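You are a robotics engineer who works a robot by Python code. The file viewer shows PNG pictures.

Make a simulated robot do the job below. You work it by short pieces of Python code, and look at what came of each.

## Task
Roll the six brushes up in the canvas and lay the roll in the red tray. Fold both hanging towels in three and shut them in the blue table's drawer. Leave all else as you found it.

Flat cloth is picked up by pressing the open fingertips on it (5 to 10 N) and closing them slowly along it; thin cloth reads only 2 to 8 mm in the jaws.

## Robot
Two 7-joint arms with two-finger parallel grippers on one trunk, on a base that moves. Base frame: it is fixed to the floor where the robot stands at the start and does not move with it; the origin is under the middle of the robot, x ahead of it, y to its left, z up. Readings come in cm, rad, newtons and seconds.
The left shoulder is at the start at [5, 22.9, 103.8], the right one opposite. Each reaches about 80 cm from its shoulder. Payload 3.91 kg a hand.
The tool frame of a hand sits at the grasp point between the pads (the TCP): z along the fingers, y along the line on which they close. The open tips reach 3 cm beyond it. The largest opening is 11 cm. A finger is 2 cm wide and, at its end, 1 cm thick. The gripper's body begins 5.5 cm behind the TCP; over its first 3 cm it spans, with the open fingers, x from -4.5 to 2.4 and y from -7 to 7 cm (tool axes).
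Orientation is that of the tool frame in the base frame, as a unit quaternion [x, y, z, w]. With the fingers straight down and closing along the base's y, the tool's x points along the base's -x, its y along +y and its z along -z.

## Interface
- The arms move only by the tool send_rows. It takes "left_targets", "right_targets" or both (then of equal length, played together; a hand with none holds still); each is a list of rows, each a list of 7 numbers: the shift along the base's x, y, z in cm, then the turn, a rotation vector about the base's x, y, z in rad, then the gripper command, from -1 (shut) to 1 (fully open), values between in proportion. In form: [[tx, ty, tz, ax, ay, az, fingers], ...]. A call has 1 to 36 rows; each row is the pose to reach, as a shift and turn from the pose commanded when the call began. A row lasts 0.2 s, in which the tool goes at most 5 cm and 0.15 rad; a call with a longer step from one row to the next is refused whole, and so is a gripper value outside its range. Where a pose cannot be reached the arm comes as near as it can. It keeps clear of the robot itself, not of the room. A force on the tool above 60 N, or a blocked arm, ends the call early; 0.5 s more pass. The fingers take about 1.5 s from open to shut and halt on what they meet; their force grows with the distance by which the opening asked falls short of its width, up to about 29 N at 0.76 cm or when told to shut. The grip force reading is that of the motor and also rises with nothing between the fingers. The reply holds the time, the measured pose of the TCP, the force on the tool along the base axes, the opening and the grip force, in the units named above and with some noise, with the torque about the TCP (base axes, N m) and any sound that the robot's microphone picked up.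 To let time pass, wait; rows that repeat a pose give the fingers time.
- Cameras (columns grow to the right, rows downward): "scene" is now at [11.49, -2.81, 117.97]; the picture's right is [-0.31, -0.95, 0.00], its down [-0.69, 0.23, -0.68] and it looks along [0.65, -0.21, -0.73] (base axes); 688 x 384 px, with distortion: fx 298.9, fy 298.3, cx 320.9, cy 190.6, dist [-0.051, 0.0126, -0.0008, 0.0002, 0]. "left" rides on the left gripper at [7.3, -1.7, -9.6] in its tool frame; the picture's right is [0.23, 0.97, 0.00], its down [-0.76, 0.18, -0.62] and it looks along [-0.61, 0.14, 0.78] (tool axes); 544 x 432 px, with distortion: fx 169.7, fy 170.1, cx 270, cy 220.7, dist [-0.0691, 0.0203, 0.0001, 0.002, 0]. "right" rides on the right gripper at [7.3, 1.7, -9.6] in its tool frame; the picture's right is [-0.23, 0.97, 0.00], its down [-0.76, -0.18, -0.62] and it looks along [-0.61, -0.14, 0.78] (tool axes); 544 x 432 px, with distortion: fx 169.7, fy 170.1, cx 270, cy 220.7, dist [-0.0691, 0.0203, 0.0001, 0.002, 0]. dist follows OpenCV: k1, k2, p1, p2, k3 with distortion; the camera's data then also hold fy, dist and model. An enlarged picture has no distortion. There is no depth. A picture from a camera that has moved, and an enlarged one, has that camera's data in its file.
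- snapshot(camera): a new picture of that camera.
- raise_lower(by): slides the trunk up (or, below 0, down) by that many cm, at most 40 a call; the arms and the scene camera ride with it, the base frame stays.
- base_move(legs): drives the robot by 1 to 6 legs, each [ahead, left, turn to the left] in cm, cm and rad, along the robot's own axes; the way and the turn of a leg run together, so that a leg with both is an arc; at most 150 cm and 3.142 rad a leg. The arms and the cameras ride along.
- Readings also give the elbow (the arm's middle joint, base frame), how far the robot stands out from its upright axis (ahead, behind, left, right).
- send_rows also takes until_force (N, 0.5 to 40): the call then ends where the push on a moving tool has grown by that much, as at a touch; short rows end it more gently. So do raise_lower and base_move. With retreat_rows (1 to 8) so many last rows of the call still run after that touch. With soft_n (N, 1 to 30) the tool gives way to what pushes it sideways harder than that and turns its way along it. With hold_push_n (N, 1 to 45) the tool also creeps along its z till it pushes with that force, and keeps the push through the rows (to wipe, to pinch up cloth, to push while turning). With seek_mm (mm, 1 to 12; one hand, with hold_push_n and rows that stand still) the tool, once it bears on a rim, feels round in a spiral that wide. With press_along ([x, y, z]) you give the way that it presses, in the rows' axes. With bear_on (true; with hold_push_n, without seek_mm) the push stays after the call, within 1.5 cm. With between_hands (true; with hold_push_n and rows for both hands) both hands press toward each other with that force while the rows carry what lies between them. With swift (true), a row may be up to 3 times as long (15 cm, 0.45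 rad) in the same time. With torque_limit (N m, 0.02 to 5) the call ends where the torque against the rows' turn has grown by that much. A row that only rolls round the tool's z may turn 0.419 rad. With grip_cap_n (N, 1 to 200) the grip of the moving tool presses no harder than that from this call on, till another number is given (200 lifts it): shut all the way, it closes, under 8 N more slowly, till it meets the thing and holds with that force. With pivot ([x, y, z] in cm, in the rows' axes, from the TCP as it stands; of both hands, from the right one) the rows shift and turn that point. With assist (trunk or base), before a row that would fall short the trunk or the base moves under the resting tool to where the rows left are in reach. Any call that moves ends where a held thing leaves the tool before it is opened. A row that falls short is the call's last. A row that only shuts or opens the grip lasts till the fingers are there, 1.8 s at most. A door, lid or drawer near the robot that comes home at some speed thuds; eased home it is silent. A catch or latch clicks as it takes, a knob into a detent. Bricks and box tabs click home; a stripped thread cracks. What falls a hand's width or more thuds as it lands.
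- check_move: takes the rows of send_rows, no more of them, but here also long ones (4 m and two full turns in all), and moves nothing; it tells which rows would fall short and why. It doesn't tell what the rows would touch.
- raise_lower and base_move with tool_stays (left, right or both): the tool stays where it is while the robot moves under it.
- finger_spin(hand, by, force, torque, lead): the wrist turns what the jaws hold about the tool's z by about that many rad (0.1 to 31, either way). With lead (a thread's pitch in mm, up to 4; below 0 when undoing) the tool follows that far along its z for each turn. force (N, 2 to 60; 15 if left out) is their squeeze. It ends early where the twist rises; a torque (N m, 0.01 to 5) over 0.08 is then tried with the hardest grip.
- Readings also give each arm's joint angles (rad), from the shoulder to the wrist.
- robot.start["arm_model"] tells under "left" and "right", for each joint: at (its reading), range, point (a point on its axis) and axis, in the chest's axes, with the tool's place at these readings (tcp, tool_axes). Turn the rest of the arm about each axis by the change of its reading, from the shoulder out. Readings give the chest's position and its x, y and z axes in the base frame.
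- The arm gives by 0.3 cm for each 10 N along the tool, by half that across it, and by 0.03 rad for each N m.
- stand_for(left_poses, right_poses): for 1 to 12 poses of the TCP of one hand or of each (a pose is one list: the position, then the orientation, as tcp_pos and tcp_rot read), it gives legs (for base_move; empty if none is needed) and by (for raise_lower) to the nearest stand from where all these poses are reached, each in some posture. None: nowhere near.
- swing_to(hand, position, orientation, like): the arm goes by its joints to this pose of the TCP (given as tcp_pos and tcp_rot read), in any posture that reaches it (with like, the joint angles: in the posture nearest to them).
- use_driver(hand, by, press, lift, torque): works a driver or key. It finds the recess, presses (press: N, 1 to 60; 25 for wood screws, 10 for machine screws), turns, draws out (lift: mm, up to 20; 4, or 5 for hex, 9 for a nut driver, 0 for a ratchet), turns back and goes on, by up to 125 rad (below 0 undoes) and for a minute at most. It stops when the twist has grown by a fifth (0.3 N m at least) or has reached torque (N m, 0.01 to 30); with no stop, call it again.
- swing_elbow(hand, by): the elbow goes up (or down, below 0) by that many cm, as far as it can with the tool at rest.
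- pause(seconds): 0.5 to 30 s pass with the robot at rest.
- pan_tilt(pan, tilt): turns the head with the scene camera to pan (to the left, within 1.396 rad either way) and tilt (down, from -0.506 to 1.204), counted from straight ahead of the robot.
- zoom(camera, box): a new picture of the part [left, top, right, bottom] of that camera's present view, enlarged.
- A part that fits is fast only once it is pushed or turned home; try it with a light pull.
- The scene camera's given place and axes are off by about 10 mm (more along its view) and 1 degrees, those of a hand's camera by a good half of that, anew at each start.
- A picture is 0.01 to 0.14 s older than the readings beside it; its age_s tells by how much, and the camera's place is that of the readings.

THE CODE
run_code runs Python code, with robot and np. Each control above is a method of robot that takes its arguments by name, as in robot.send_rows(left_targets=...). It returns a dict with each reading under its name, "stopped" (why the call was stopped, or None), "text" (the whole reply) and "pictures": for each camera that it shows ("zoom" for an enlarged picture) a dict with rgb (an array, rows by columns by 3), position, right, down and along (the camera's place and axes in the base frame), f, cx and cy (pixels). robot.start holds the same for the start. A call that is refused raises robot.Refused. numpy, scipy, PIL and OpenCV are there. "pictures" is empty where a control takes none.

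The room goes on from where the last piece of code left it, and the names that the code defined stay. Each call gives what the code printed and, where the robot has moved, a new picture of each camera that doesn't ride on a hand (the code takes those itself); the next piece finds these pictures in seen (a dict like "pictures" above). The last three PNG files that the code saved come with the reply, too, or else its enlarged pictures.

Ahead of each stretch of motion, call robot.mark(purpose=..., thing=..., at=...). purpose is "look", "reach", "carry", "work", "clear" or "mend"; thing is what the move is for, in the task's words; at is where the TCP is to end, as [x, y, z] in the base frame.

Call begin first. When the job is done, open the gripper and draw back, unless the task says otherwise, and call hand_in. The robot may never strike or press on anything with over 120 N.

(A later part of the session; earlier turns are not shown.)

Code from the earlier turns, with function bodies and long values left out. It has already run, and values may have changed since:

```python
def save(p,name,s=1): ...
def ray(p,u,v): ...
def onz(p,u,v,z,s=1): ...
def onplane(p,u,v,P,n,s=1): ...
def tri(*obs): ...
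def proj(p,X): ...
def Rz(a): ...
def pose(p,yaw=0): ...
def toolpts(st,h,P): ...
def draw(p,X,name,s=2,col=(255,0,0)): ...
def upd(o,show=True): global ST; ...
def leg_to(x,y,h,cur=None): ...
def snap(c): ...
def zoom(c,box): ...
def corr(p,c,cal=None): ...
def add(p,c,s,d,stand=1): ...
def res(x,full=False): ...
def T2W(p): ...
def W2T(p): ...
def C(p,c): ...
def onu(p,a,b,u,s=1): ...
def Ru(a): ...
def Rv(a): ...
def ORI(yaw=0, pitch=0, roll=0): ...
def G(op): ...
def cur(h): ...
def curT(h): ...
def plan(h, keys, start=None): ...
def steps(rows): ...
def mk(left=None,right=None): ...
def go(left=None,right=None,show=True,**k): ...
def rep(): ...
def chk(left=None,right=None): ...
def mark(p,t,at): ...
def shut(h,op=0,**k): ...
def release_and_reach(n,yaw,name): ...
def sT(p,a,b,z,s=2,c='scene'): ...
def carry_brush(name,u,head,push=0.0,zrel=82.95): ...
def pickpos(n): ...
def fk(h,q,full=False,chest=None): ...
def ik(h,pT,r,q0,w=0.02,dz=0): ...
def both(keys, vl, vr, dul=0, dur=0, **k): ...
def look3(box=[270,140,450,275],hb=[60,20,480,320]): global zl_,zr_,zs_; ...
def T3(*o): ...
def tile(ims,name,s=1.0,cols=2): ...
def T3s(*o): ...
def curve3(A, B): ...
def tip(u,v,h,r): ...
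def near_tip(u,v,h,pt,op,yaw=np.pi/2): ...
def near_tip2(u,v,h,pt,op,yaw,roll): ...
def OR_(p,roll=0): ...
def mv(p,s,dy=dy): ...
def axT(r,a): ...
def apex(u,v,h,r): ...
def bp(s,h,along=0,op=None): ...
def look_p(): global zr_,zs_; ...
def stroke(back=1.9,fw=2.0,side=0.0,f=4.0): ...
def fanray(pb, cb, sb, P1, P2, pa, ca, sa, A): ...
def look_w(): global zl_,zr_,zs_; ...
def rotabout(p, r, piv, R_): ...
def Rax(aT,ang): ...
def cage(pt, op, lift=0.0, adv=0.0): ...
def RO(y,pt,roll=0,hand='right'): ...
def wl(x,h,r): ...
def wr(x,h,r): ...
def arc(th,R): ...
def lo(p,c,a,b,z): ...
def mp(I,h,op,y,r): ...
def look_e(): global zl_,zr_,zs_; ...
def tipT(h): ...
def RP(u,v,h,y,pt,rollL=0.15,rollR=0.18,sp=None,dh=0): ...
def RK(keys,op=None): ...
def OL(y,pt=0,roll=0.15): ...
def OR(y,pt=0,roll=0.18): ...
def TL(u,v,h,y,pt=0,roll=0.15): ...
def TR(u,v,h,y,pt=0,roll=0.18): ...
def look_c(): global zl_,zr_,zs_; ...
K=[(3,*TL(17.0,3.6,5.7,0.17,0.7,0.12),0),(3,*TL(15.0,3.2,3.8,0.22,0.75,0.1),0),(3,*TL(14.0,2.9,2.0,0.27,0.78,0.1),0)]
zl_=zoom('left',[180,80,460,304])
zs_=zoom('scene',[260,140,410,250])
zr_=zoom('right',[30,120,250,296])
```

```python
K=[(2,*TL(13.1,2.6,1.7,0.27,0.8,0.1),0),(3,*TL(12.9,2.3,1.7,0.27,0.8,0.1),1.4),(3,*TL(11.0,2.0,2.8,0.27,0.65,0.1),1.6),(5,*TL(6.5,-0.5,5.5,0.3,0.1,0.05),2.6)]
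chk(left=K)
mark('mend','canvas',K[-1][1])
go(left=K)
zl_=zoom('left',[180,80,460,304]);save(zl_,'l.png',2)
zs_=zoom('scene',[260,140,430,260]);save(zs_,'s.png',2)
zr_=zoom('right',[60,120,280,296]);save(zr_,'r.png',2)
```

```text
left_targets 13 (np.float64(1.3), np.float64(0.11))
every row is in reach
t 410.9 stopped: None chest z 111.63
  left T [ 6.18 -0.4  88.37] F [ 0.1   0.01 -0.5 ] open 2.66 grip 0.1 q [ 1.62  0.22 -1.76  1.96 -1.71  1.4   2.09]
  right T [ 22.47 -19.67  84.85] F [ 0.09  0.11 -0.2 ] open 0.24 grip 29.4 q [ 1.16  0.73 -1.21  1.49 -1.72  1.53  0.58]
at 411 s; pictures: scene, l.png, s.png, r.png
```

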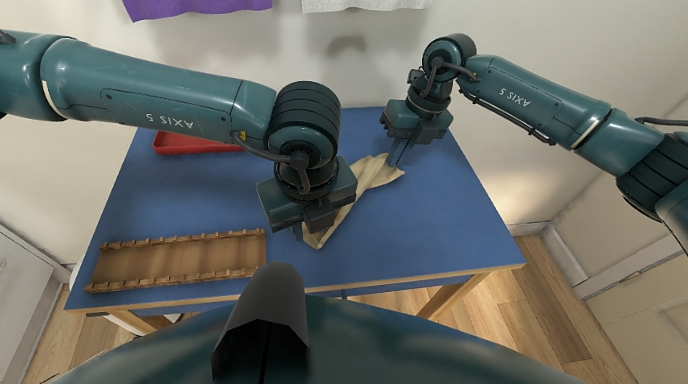

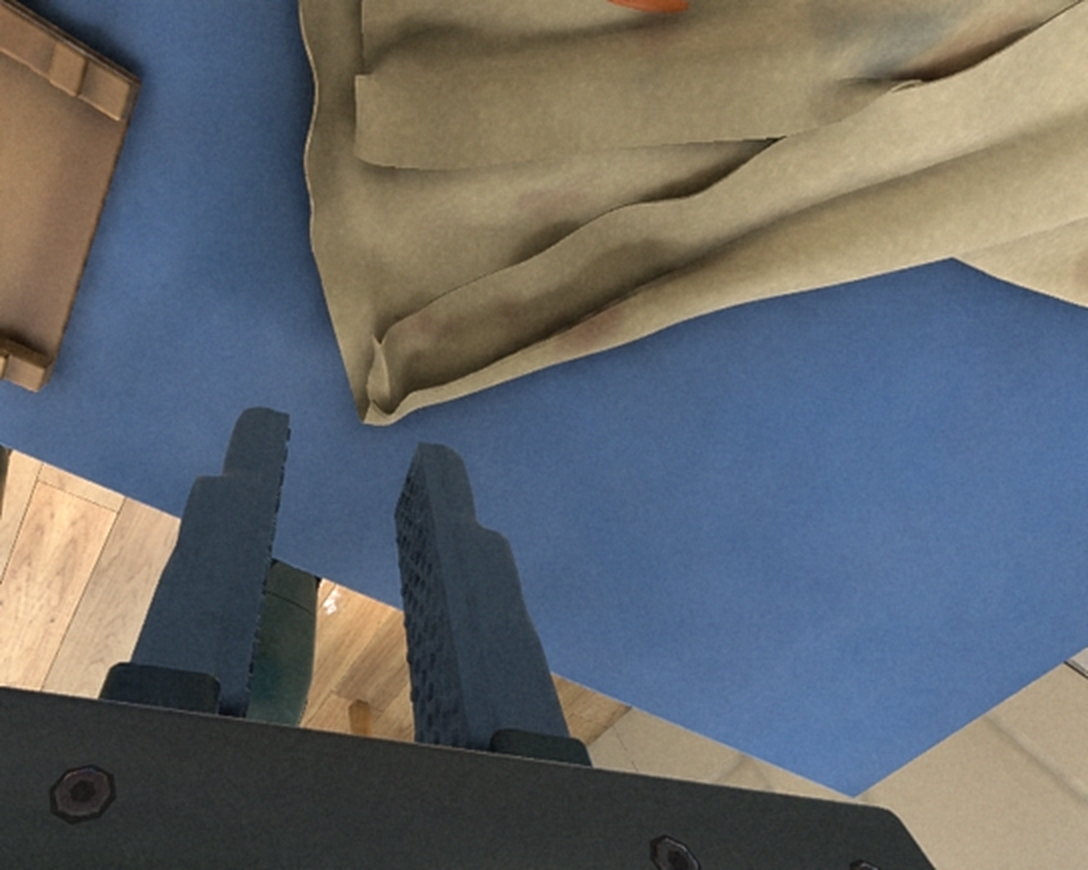

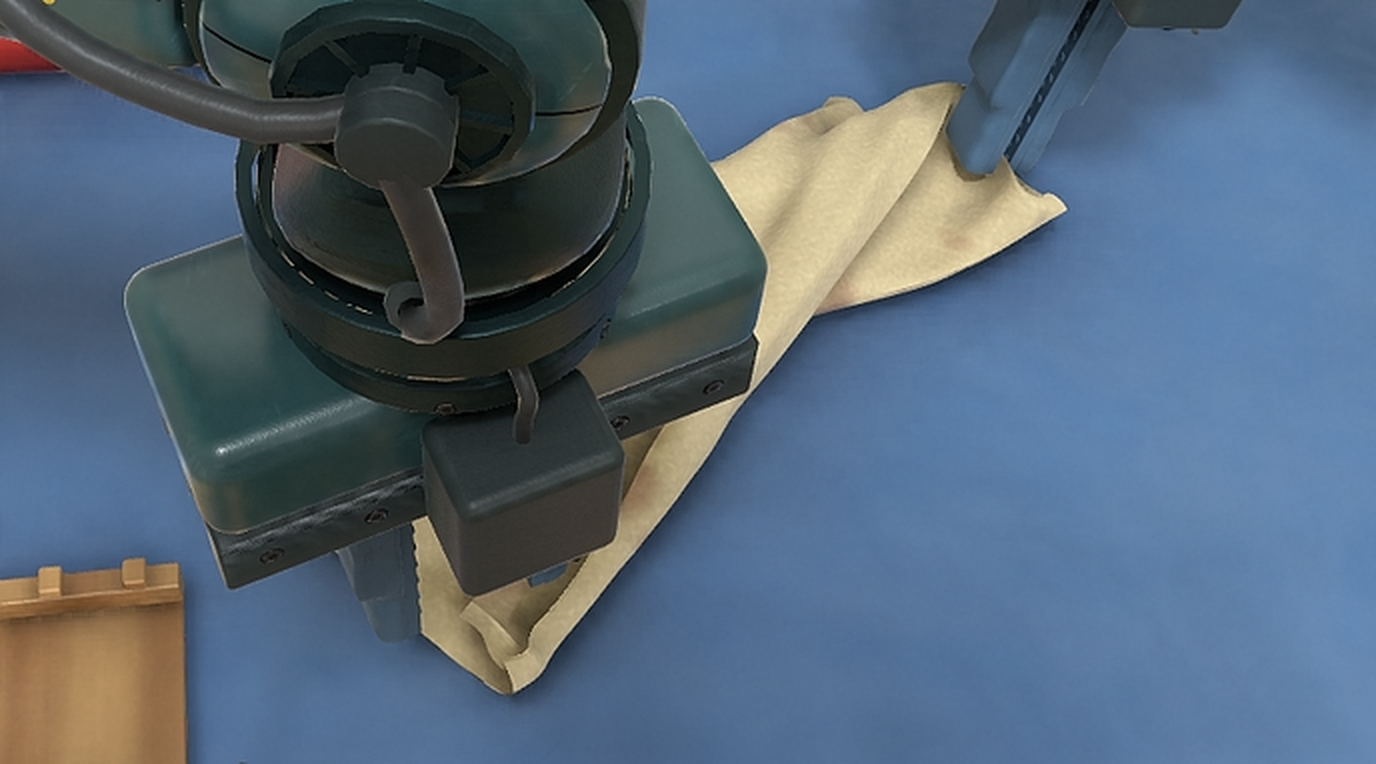

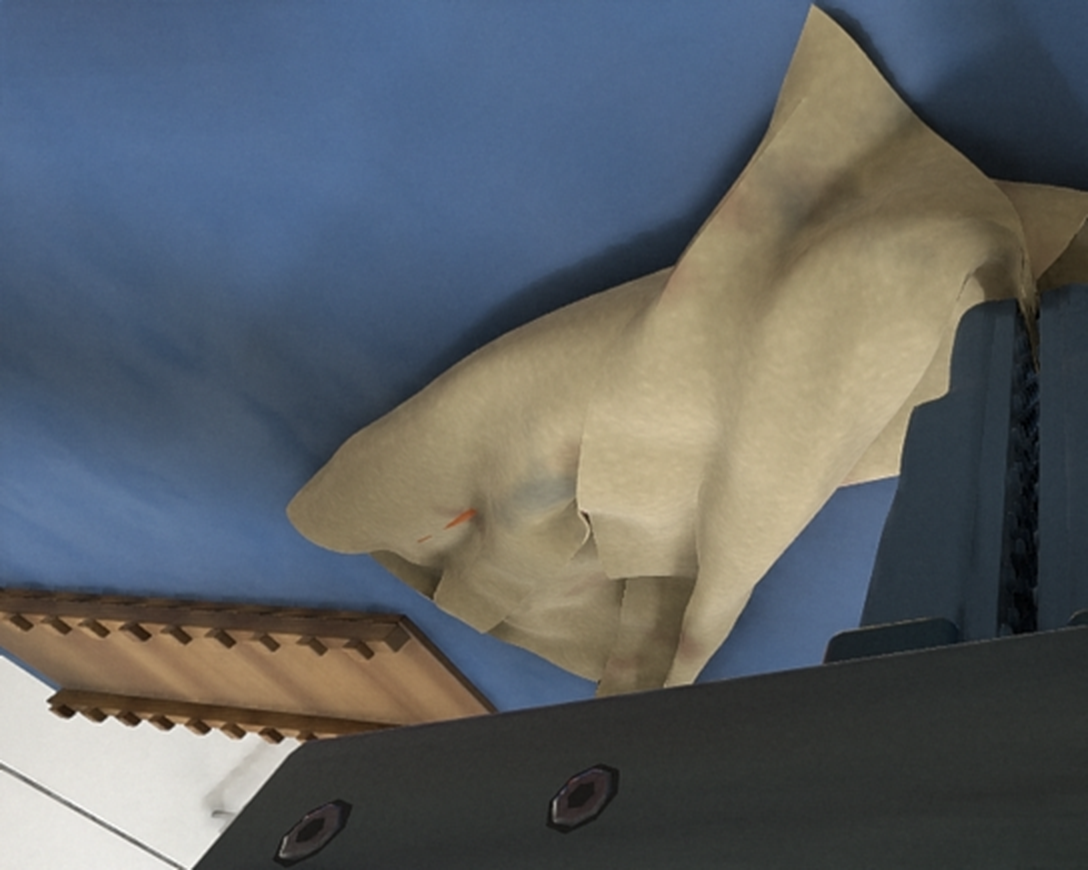

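```python
za=zoom('left',[230,0,450,176]);save(za,'l.png',2)
zb=zoom('right',[110,195,200,267]);save(zb,'r.png',2)
zc=zoom('left',[240,130,330,202]);save(zc,'s.png',2)
print('B corner',T3((zl_,'left',380,341),(zs_,'scene',463,614)),T3((zl_,'left',380,341),(zs_,'scene',472,600)))
print('B fold',T3((zl_,'left',364,423),(zs_,'scene',511,694)))
```

```text
B corner (array([ 8.25, -0.92, 80.58]), 0.15) (array([ 8.36, -1.01, 80.98]), 0.03)
B fold (array([ 5.89, -1.91, 80.29]), 0.09)
at 411 s; pictures: l.png, r.png, s.png
```

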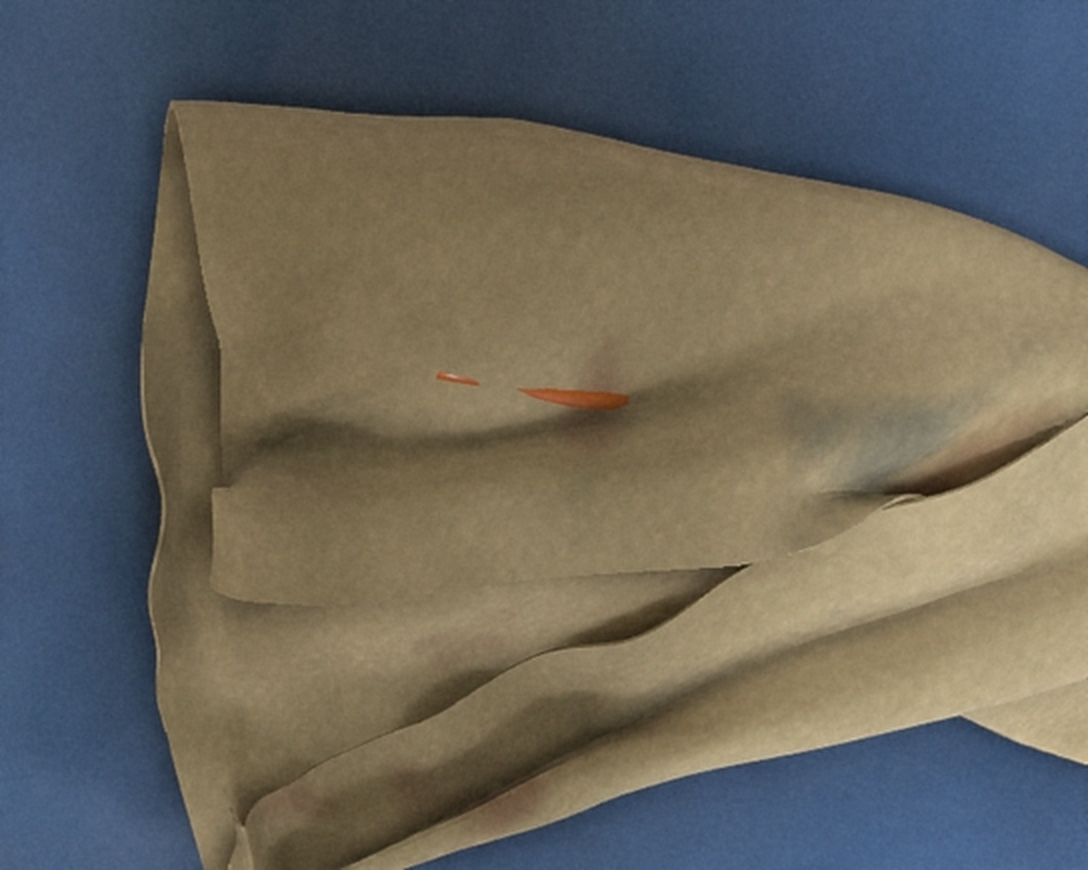

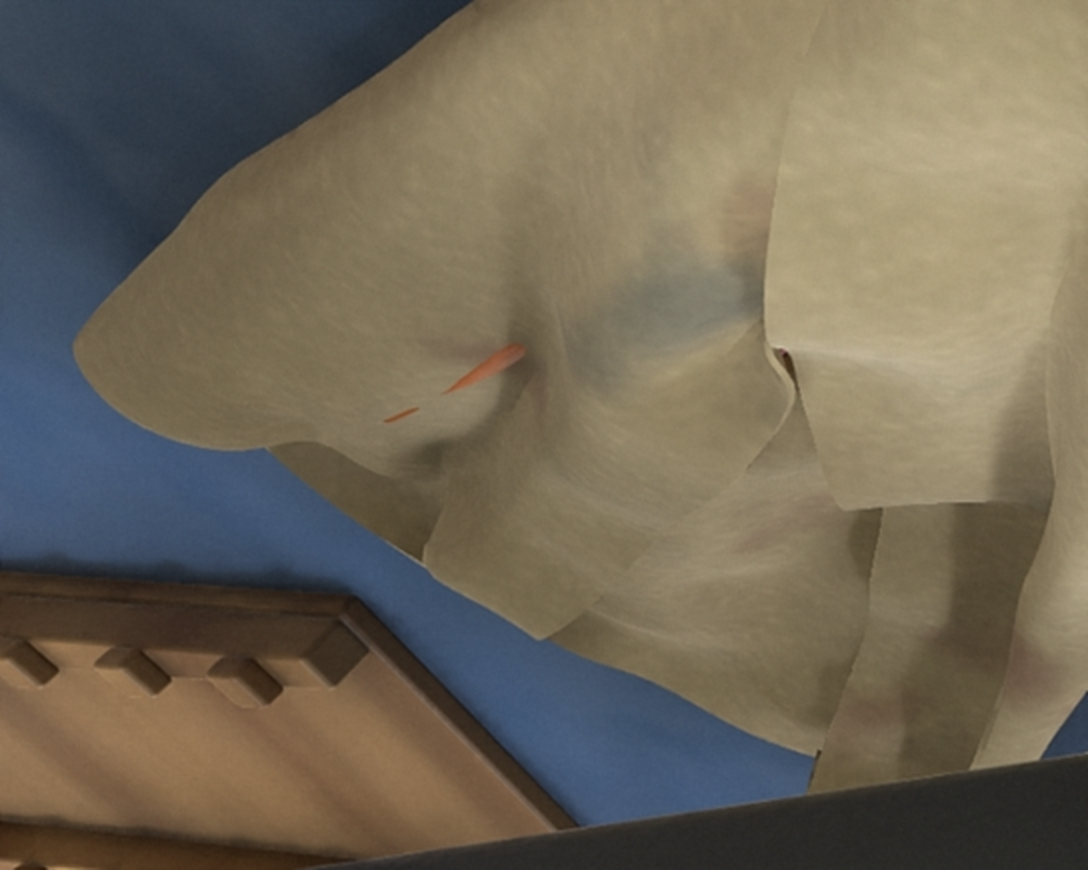

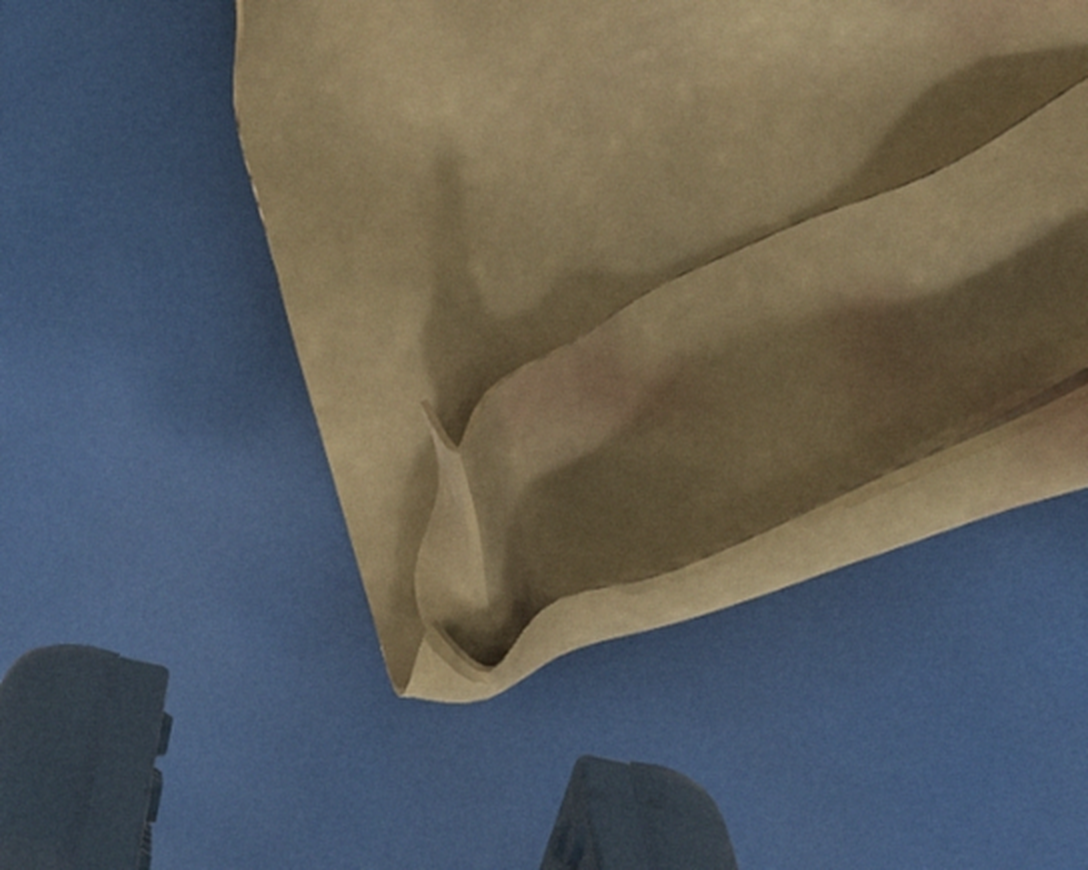

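```python
print(T3((zl_,'left',371,401),(zs_,'scene',505,661)))
print('A corner',sT(za,214,597,80.2,c='left'),'A side',sT(za,215,488,80.4,c='left'),sT(za,218,345,81,c='left'),'far fold',sT(za,174,101,80.3,c='left'),'orange tip',sT(za,437,376,81,c='left'))
print('bottom side',[sT(za,a,b,79.9,c='left') for a,b in[(143,350),(160,500),(150,600),(160,710)]])
K=[(3,*TL(7.6,-1.25,2.2,0.38,0.05,0.0),1.9),(3,*TL(7.65,-1.25,0.3,0.4,0.0,0.0),1.9)]
mark('mend','canvas',K[-1][1])
go(left=K)
zl_=zoom('left',[210,130,350,242]);save(zl_,'l.png',2)
```

```text
(array([ 6.68, -1.75, 80.58]), 0.0)
A corner [11.58  1.57 80.2 ] A side [13.03  2.42 80.4 ] [14.59  3.34 81.  ] far fold [16.68  5.27 80.3 ] orange tip [16.13  0.02 81.  ]
bottom side [array([14.07,  4.43, 79.9 ]), array([12.4,  3.2, 79.9]), array([10.91,  2.62, 79.9 ]), array([ 9.26,  1.51, 79.9 ])]
t 412.5 stopped: None chest z 111.63
  left T [ 7.68 -1.25 83.17] F [ 0.32 -0.17 -0.1 ] open 1.84 grip 0.0 q [ 1.5   0.18 -1.8   1.77 -1.69  1.35  2.03]
  right T [ 22.47 -19.67  84.85] F [ 0.29  0.13 -0.1 ] open 0.24 grip 28.6 q [ 1.16  0.73 -1.21  1.49 -1.72  1.53  0.58]
at 413 s; pictures: scene, l.png
```

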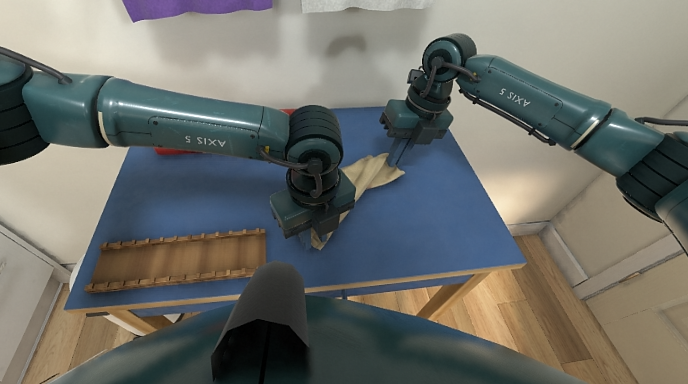

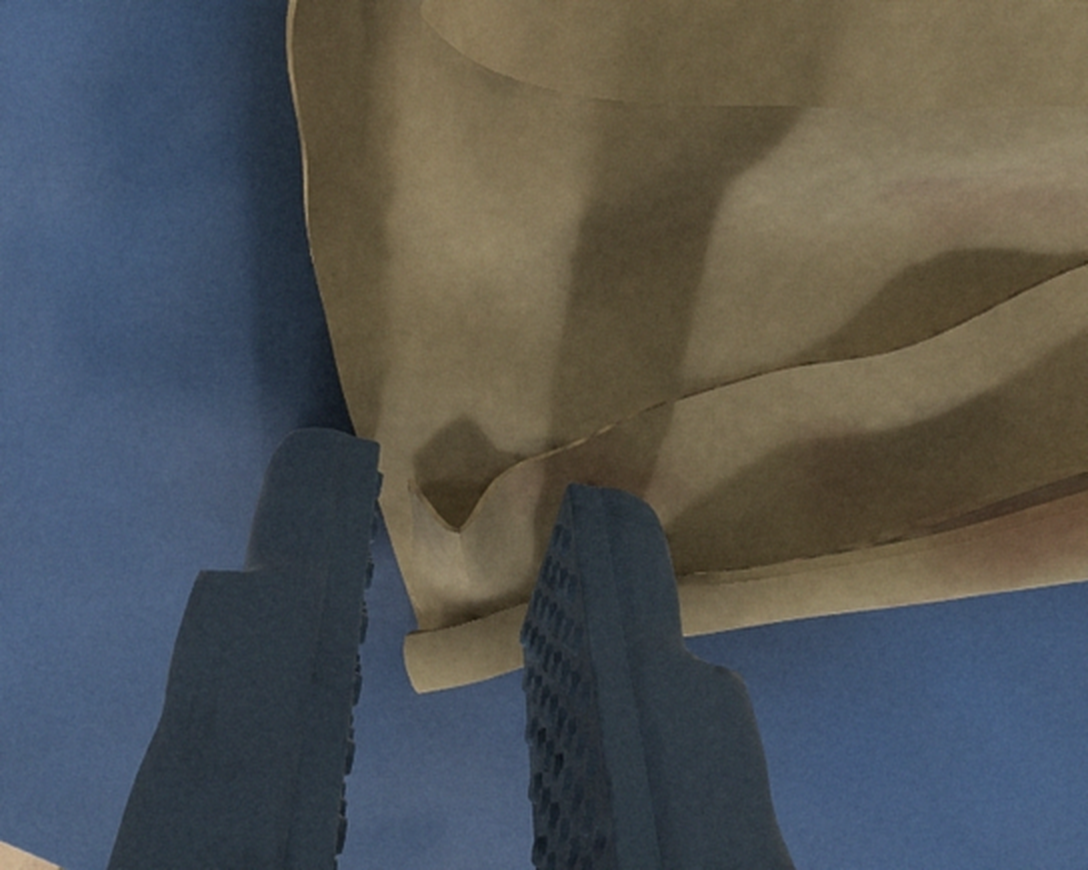

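```python
go(left=[(5,*TL(7.45,-0.8,0.3,0.4,0.0,0.0),0)],show=False)
shut('left');rep()
zl_=zoom('left',[210,130,350,242]);save(zl_,'l.png',2)
```

```text
t 414.3 stopped: None chest z 111.63
  left T [ 7.45 -0.76 83.26] F [ 0.8  -0.92  0.2 ] open 0.16 grip 21.3 q [ 1.5   0.19 -1.8   1.8  -1.7   1.35  2.06]
  right T [ 22.46 -19.65  84.85] F [-0.26  0.57 -0.2 ] open 0.24 grip 28.4 q [ 1.16  0.73 -1.21  1.49 -1.72  1.53  0.58]
at 414 s; pictures: scene, l.png
```

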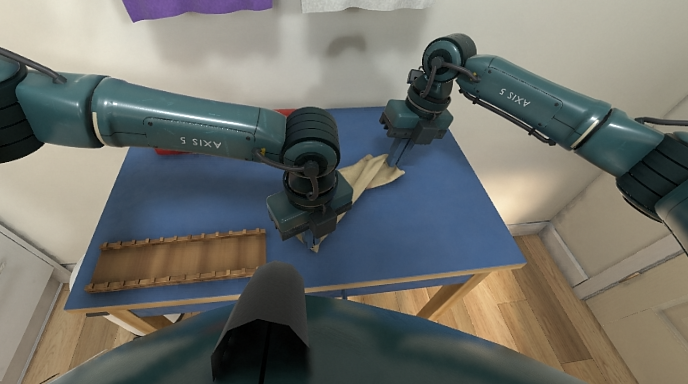

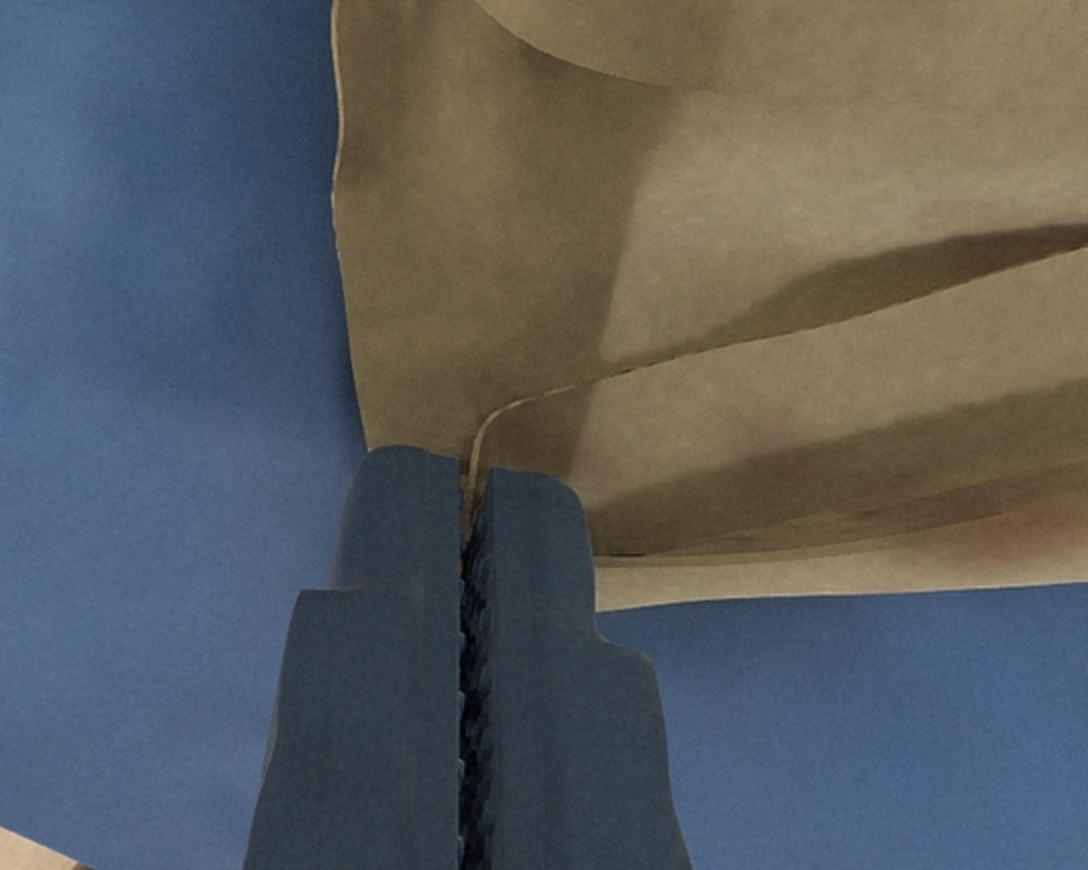

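```python
K=[(3,*TL(8.3,-0.2,3.0,0.38,0.0,0.03),0),(3,*TL(10.8,1.0,6.5,0.34,-0.05,0.06),0),(3,*TL(15.0,2.4,8.3,0.3,-0.1,0.1),0),(3,*TL(19.0,3.4,7.6,0.25,-0.1,0.12),0)]
chk(left=K)
mark('mend','canvas',K[-1][1])
go(left=K)
zl_=zoom('left',[180,100,460,324]);save(zl_,'l.png',2)
zs_=zoom('scene',[260,140,430,260]);save(zs_,'s.png',2)
zr_=zoom('right',[30,120,280,320]);save(zr_,'r.png',2)
```

```text
left_targets 12 (np.float64(1.76), np.float64(0.026))
every row is in reach
t 417.1 stopped: None chest z 111.16
  left T [19.25  3.75 90.46] F [ 0.78 -0.72 -0.5 ] open 0.16 grip 21.5 q [ 1.57  0.34 -1.64  1.49 -1.44  1.41  1.39]
  right T [ 22.48 -19.67  84.85] F [0.17 0.32 0.  ] open 0.24 grip 29.4 q [ 1.17  0.73 -1.2   1.49 -1.72  1.54  0.58]
at 417 s; pictures: scene, l.png, s.png, r.png
```

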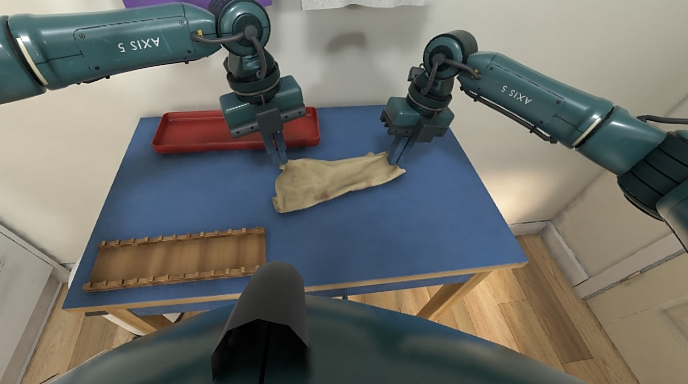

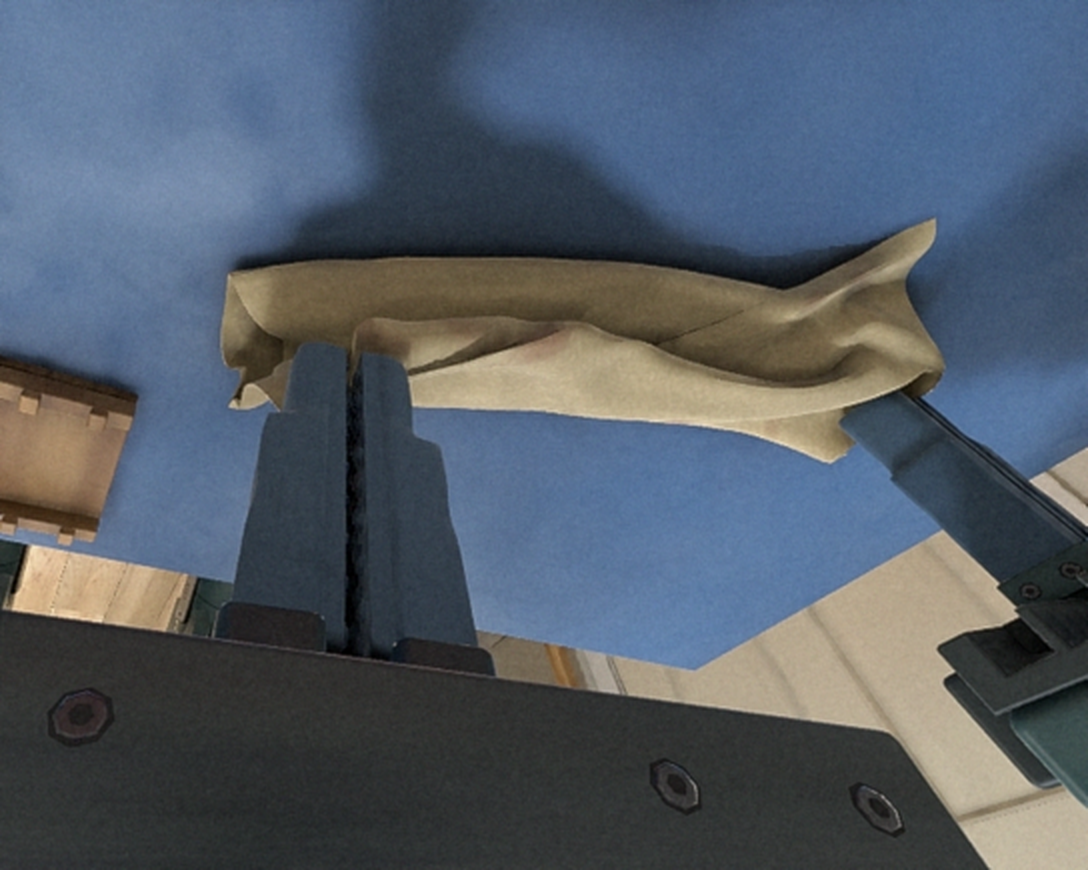

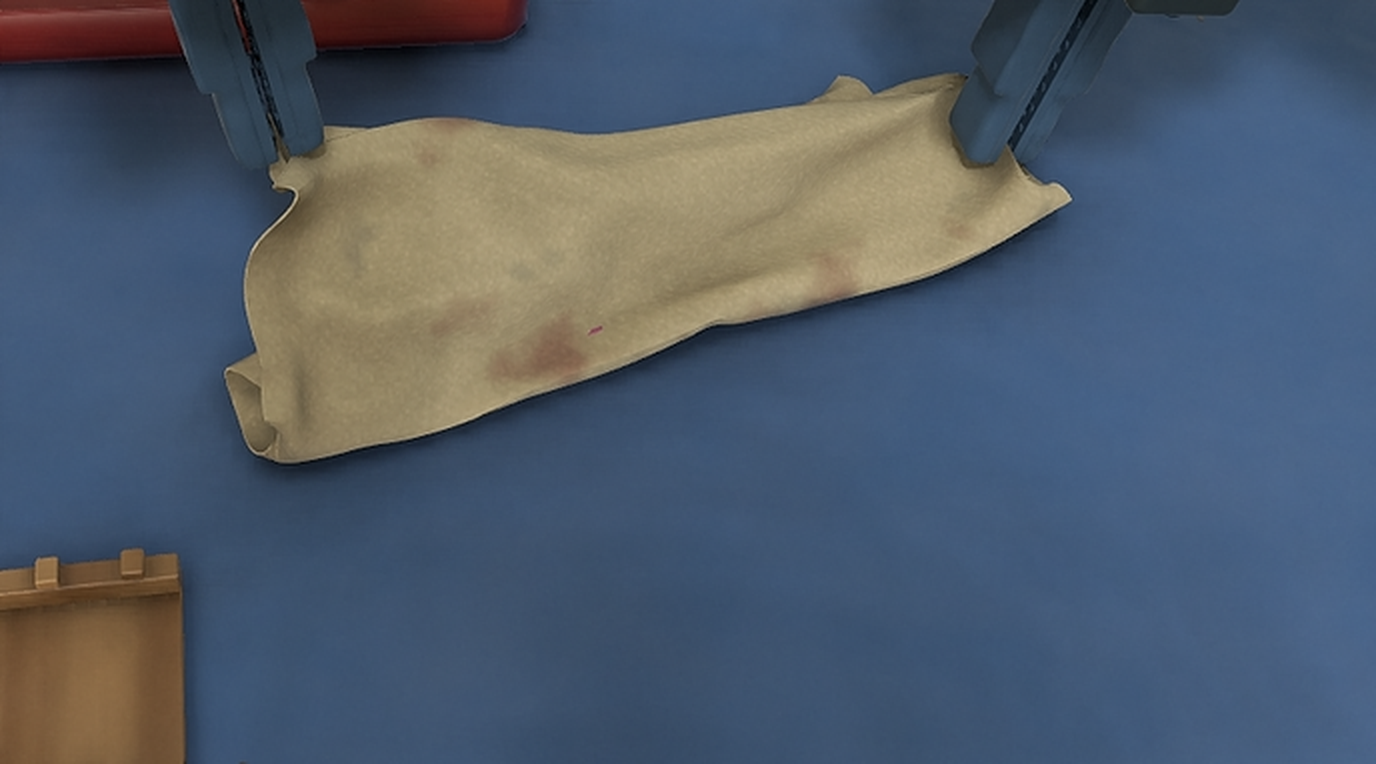

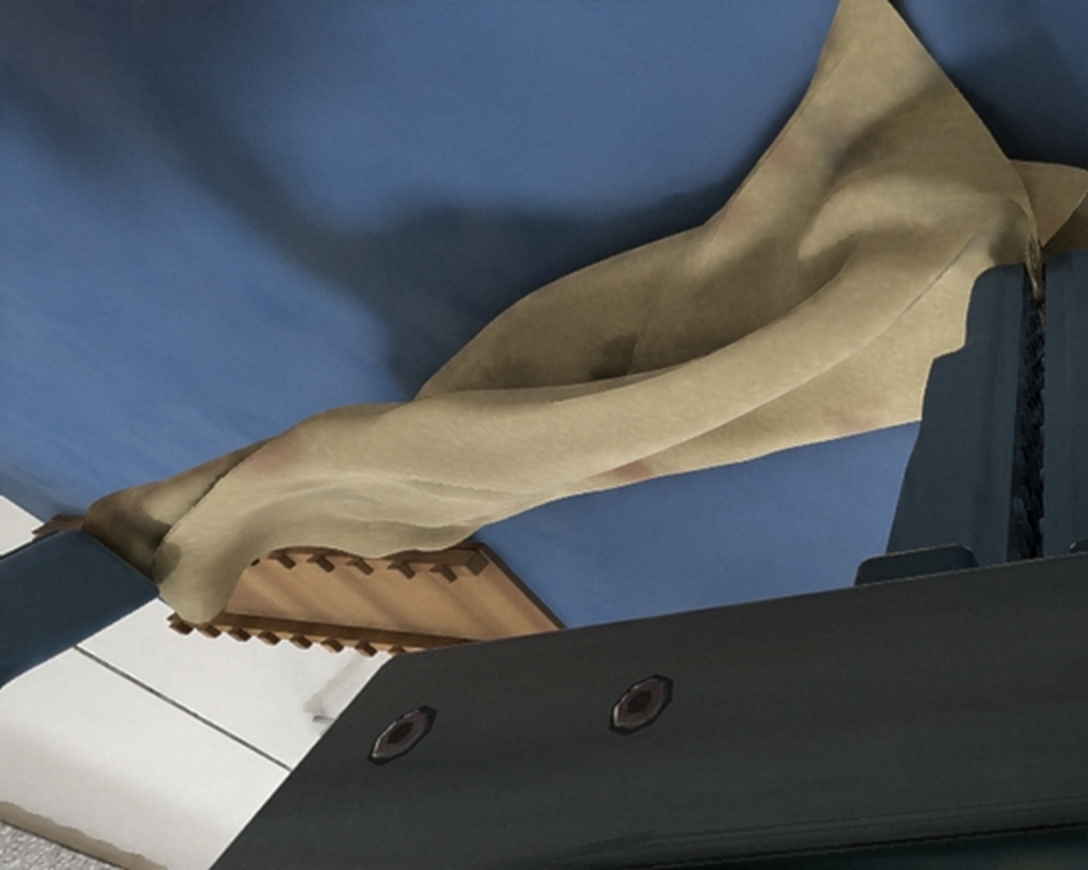

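```python
print('near fold',sT(zs_,278,461,80.3),'far fold',T3((zl_,'left',229,273),(zs_,'scene',226,372)))
K=[(3,*TL(22.0,4.1,5.3,0.22,-0.05,0.12),0),(3,*TL(24.0,4.6,2.4,0.2,0.0,0.12),0)]
mark('mend','canvas',K[-1][1])
go(left=K)
zl_=zoom('left',[200,120,460,328]);save(zl_,'l.png',2)
zs_=zoom('scene',[260,140,430,260]);save(zs_,'s.png',2)
zr_=zoom('right',[30,120,280,320]);save(zr_,'r.png',2)
```

```text
near fold [13.51  3.96 80.3 ] far fold (array([16.74,  5.35, 80.39]), 0.0)
t 418.8 stopped: None chest z 111.16
  left T [23.89  5.09 85.2 ] F [ 0.46 -0.55 -0.7 ] open 0.16 grip 20.4 q [ 1.5   0.31 -1.7   1.35 -1.57  1.29  1.25]
  right T [ 22.48 -19.65  84.86] F [0.17 0.32 0.1 ] open 0.24 grip 28.5 q [ 1.17  0.73 -1.2   1.49 -1.72  1.54  0.58]
at 419 s; pictures: scene, l.png, s.png, r.png
```

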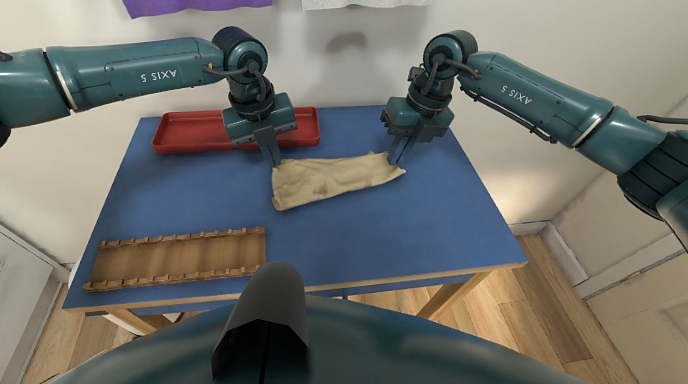

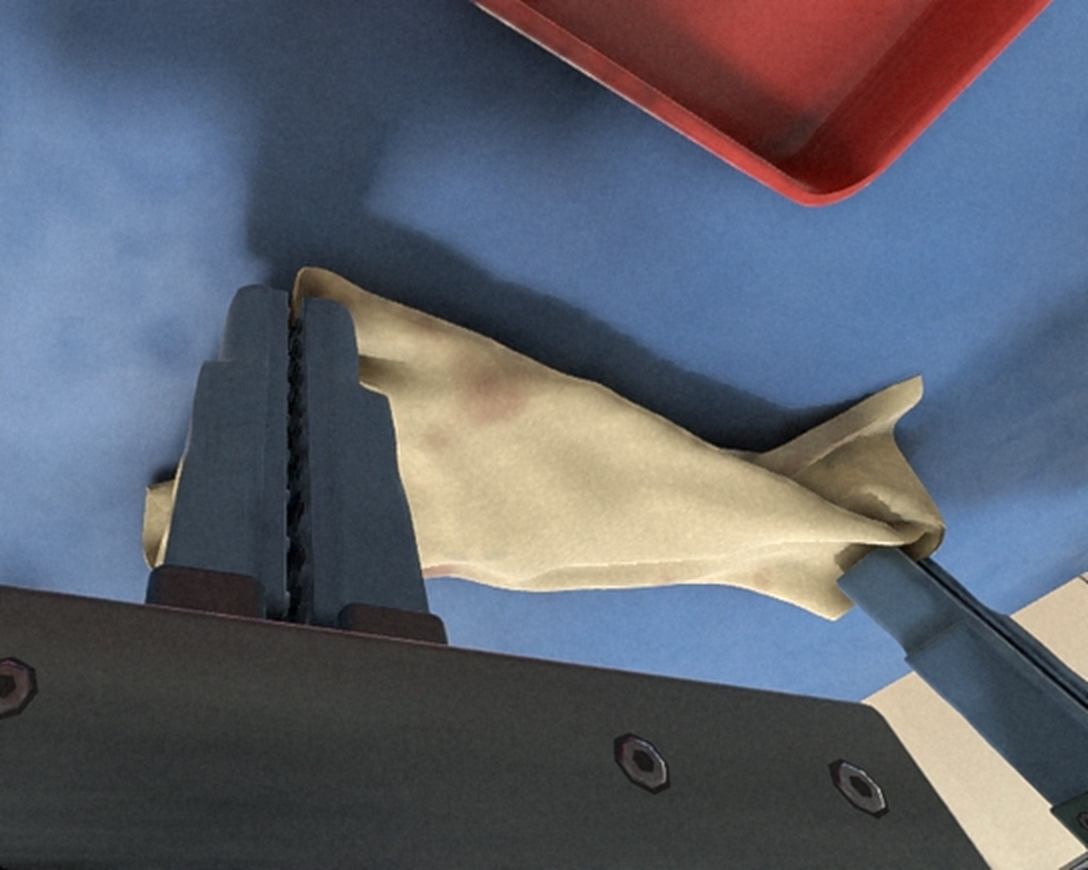

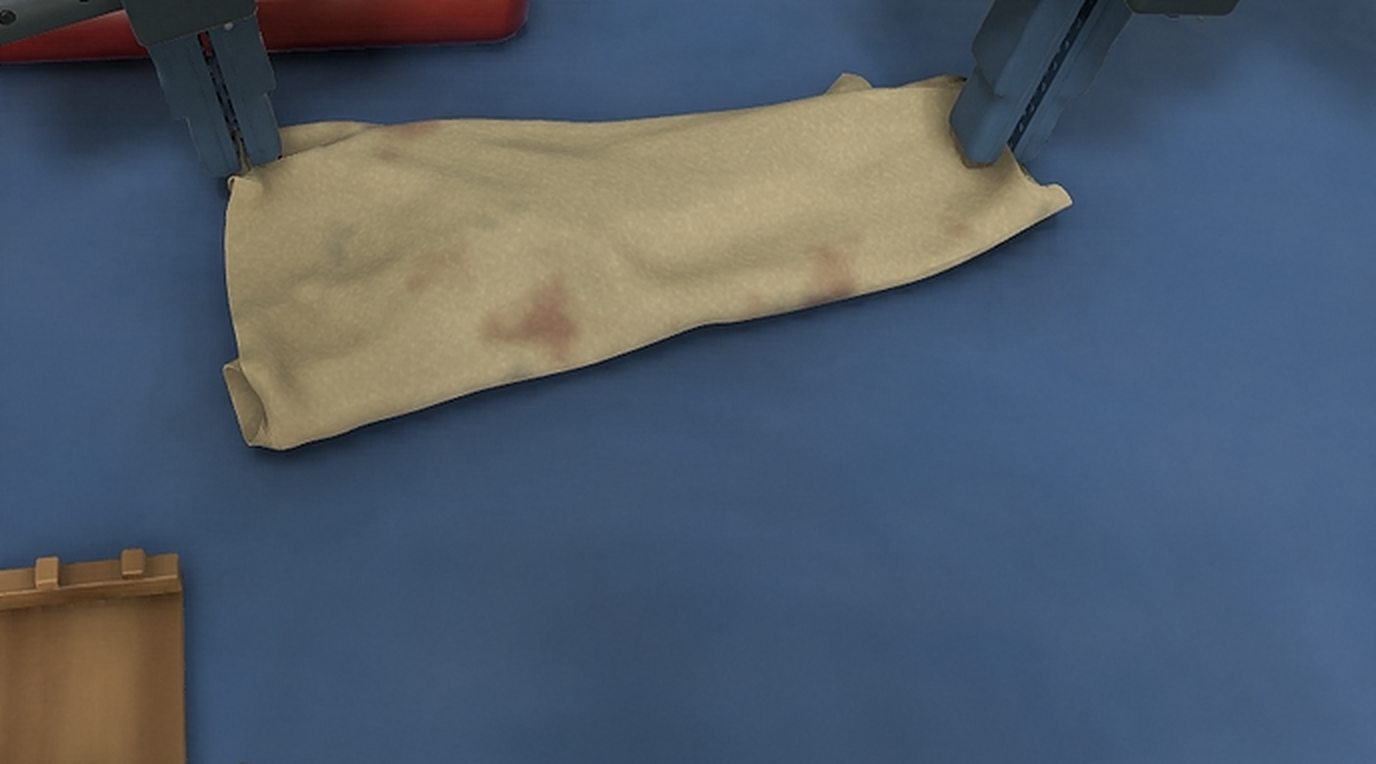

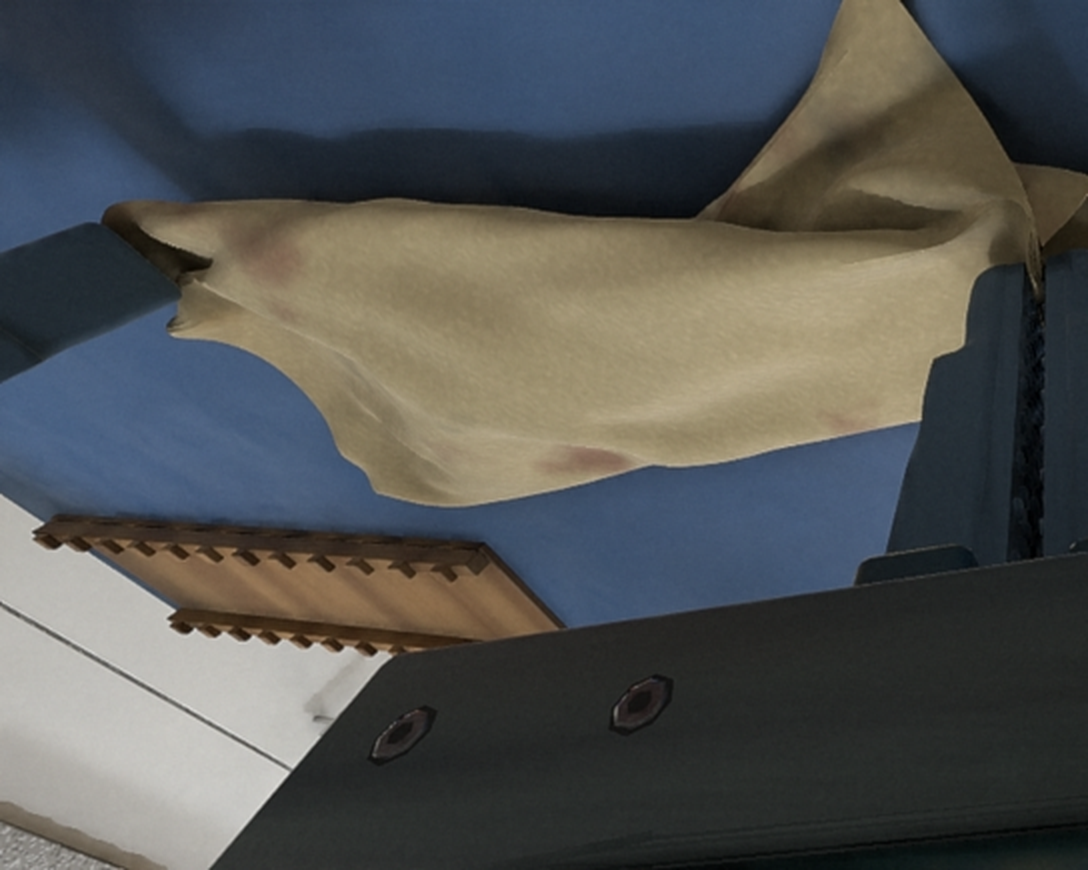

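```python
K=[(2,*TL(24.6,4.6,0.9,0.2,0.0,0.1),0),(2,*TL(24.6,4.5,0.9,0.2,0.0,0.1),1.4),(2,*TL(23.8,4.8,3.2,0.22,0.0,0.1),2.0),(4,*TL(15.0,5.3,4.2,0.3,0.0,0.1),3.4)]
mark('mend','canvas',K[-1][1])
go(left=K)
zl_=zoom('left',[210,100,390,244]);save(zl_,'l.png',2)
zs_=zoom('scene',[260,160,360,235]);save(zs_,'s.png',2)
zr_=zoom('right',[30,120,280,320]);save(zr_,'r.png',2)
```

```text
t 421.5 stopped: None chest z 111.16
  left T [14.88  5.52 87.15] F [ 0.54 -0.34 -0.6 ] open 3.44 grip 0.1 q [ 1.55  0.44 -1.71  1.77 -1.63  1.33  1.66]
  right T [ 22.48 -19.66  84.85] F [0.16 0.42 0.2 ] open 0.24 grip 28.7 q [ 1.17  0.73 -1.2   1.49 -1.72  1.54  0.58]
at 422 s; pictures: scene, l.png, s.png, r.png
```

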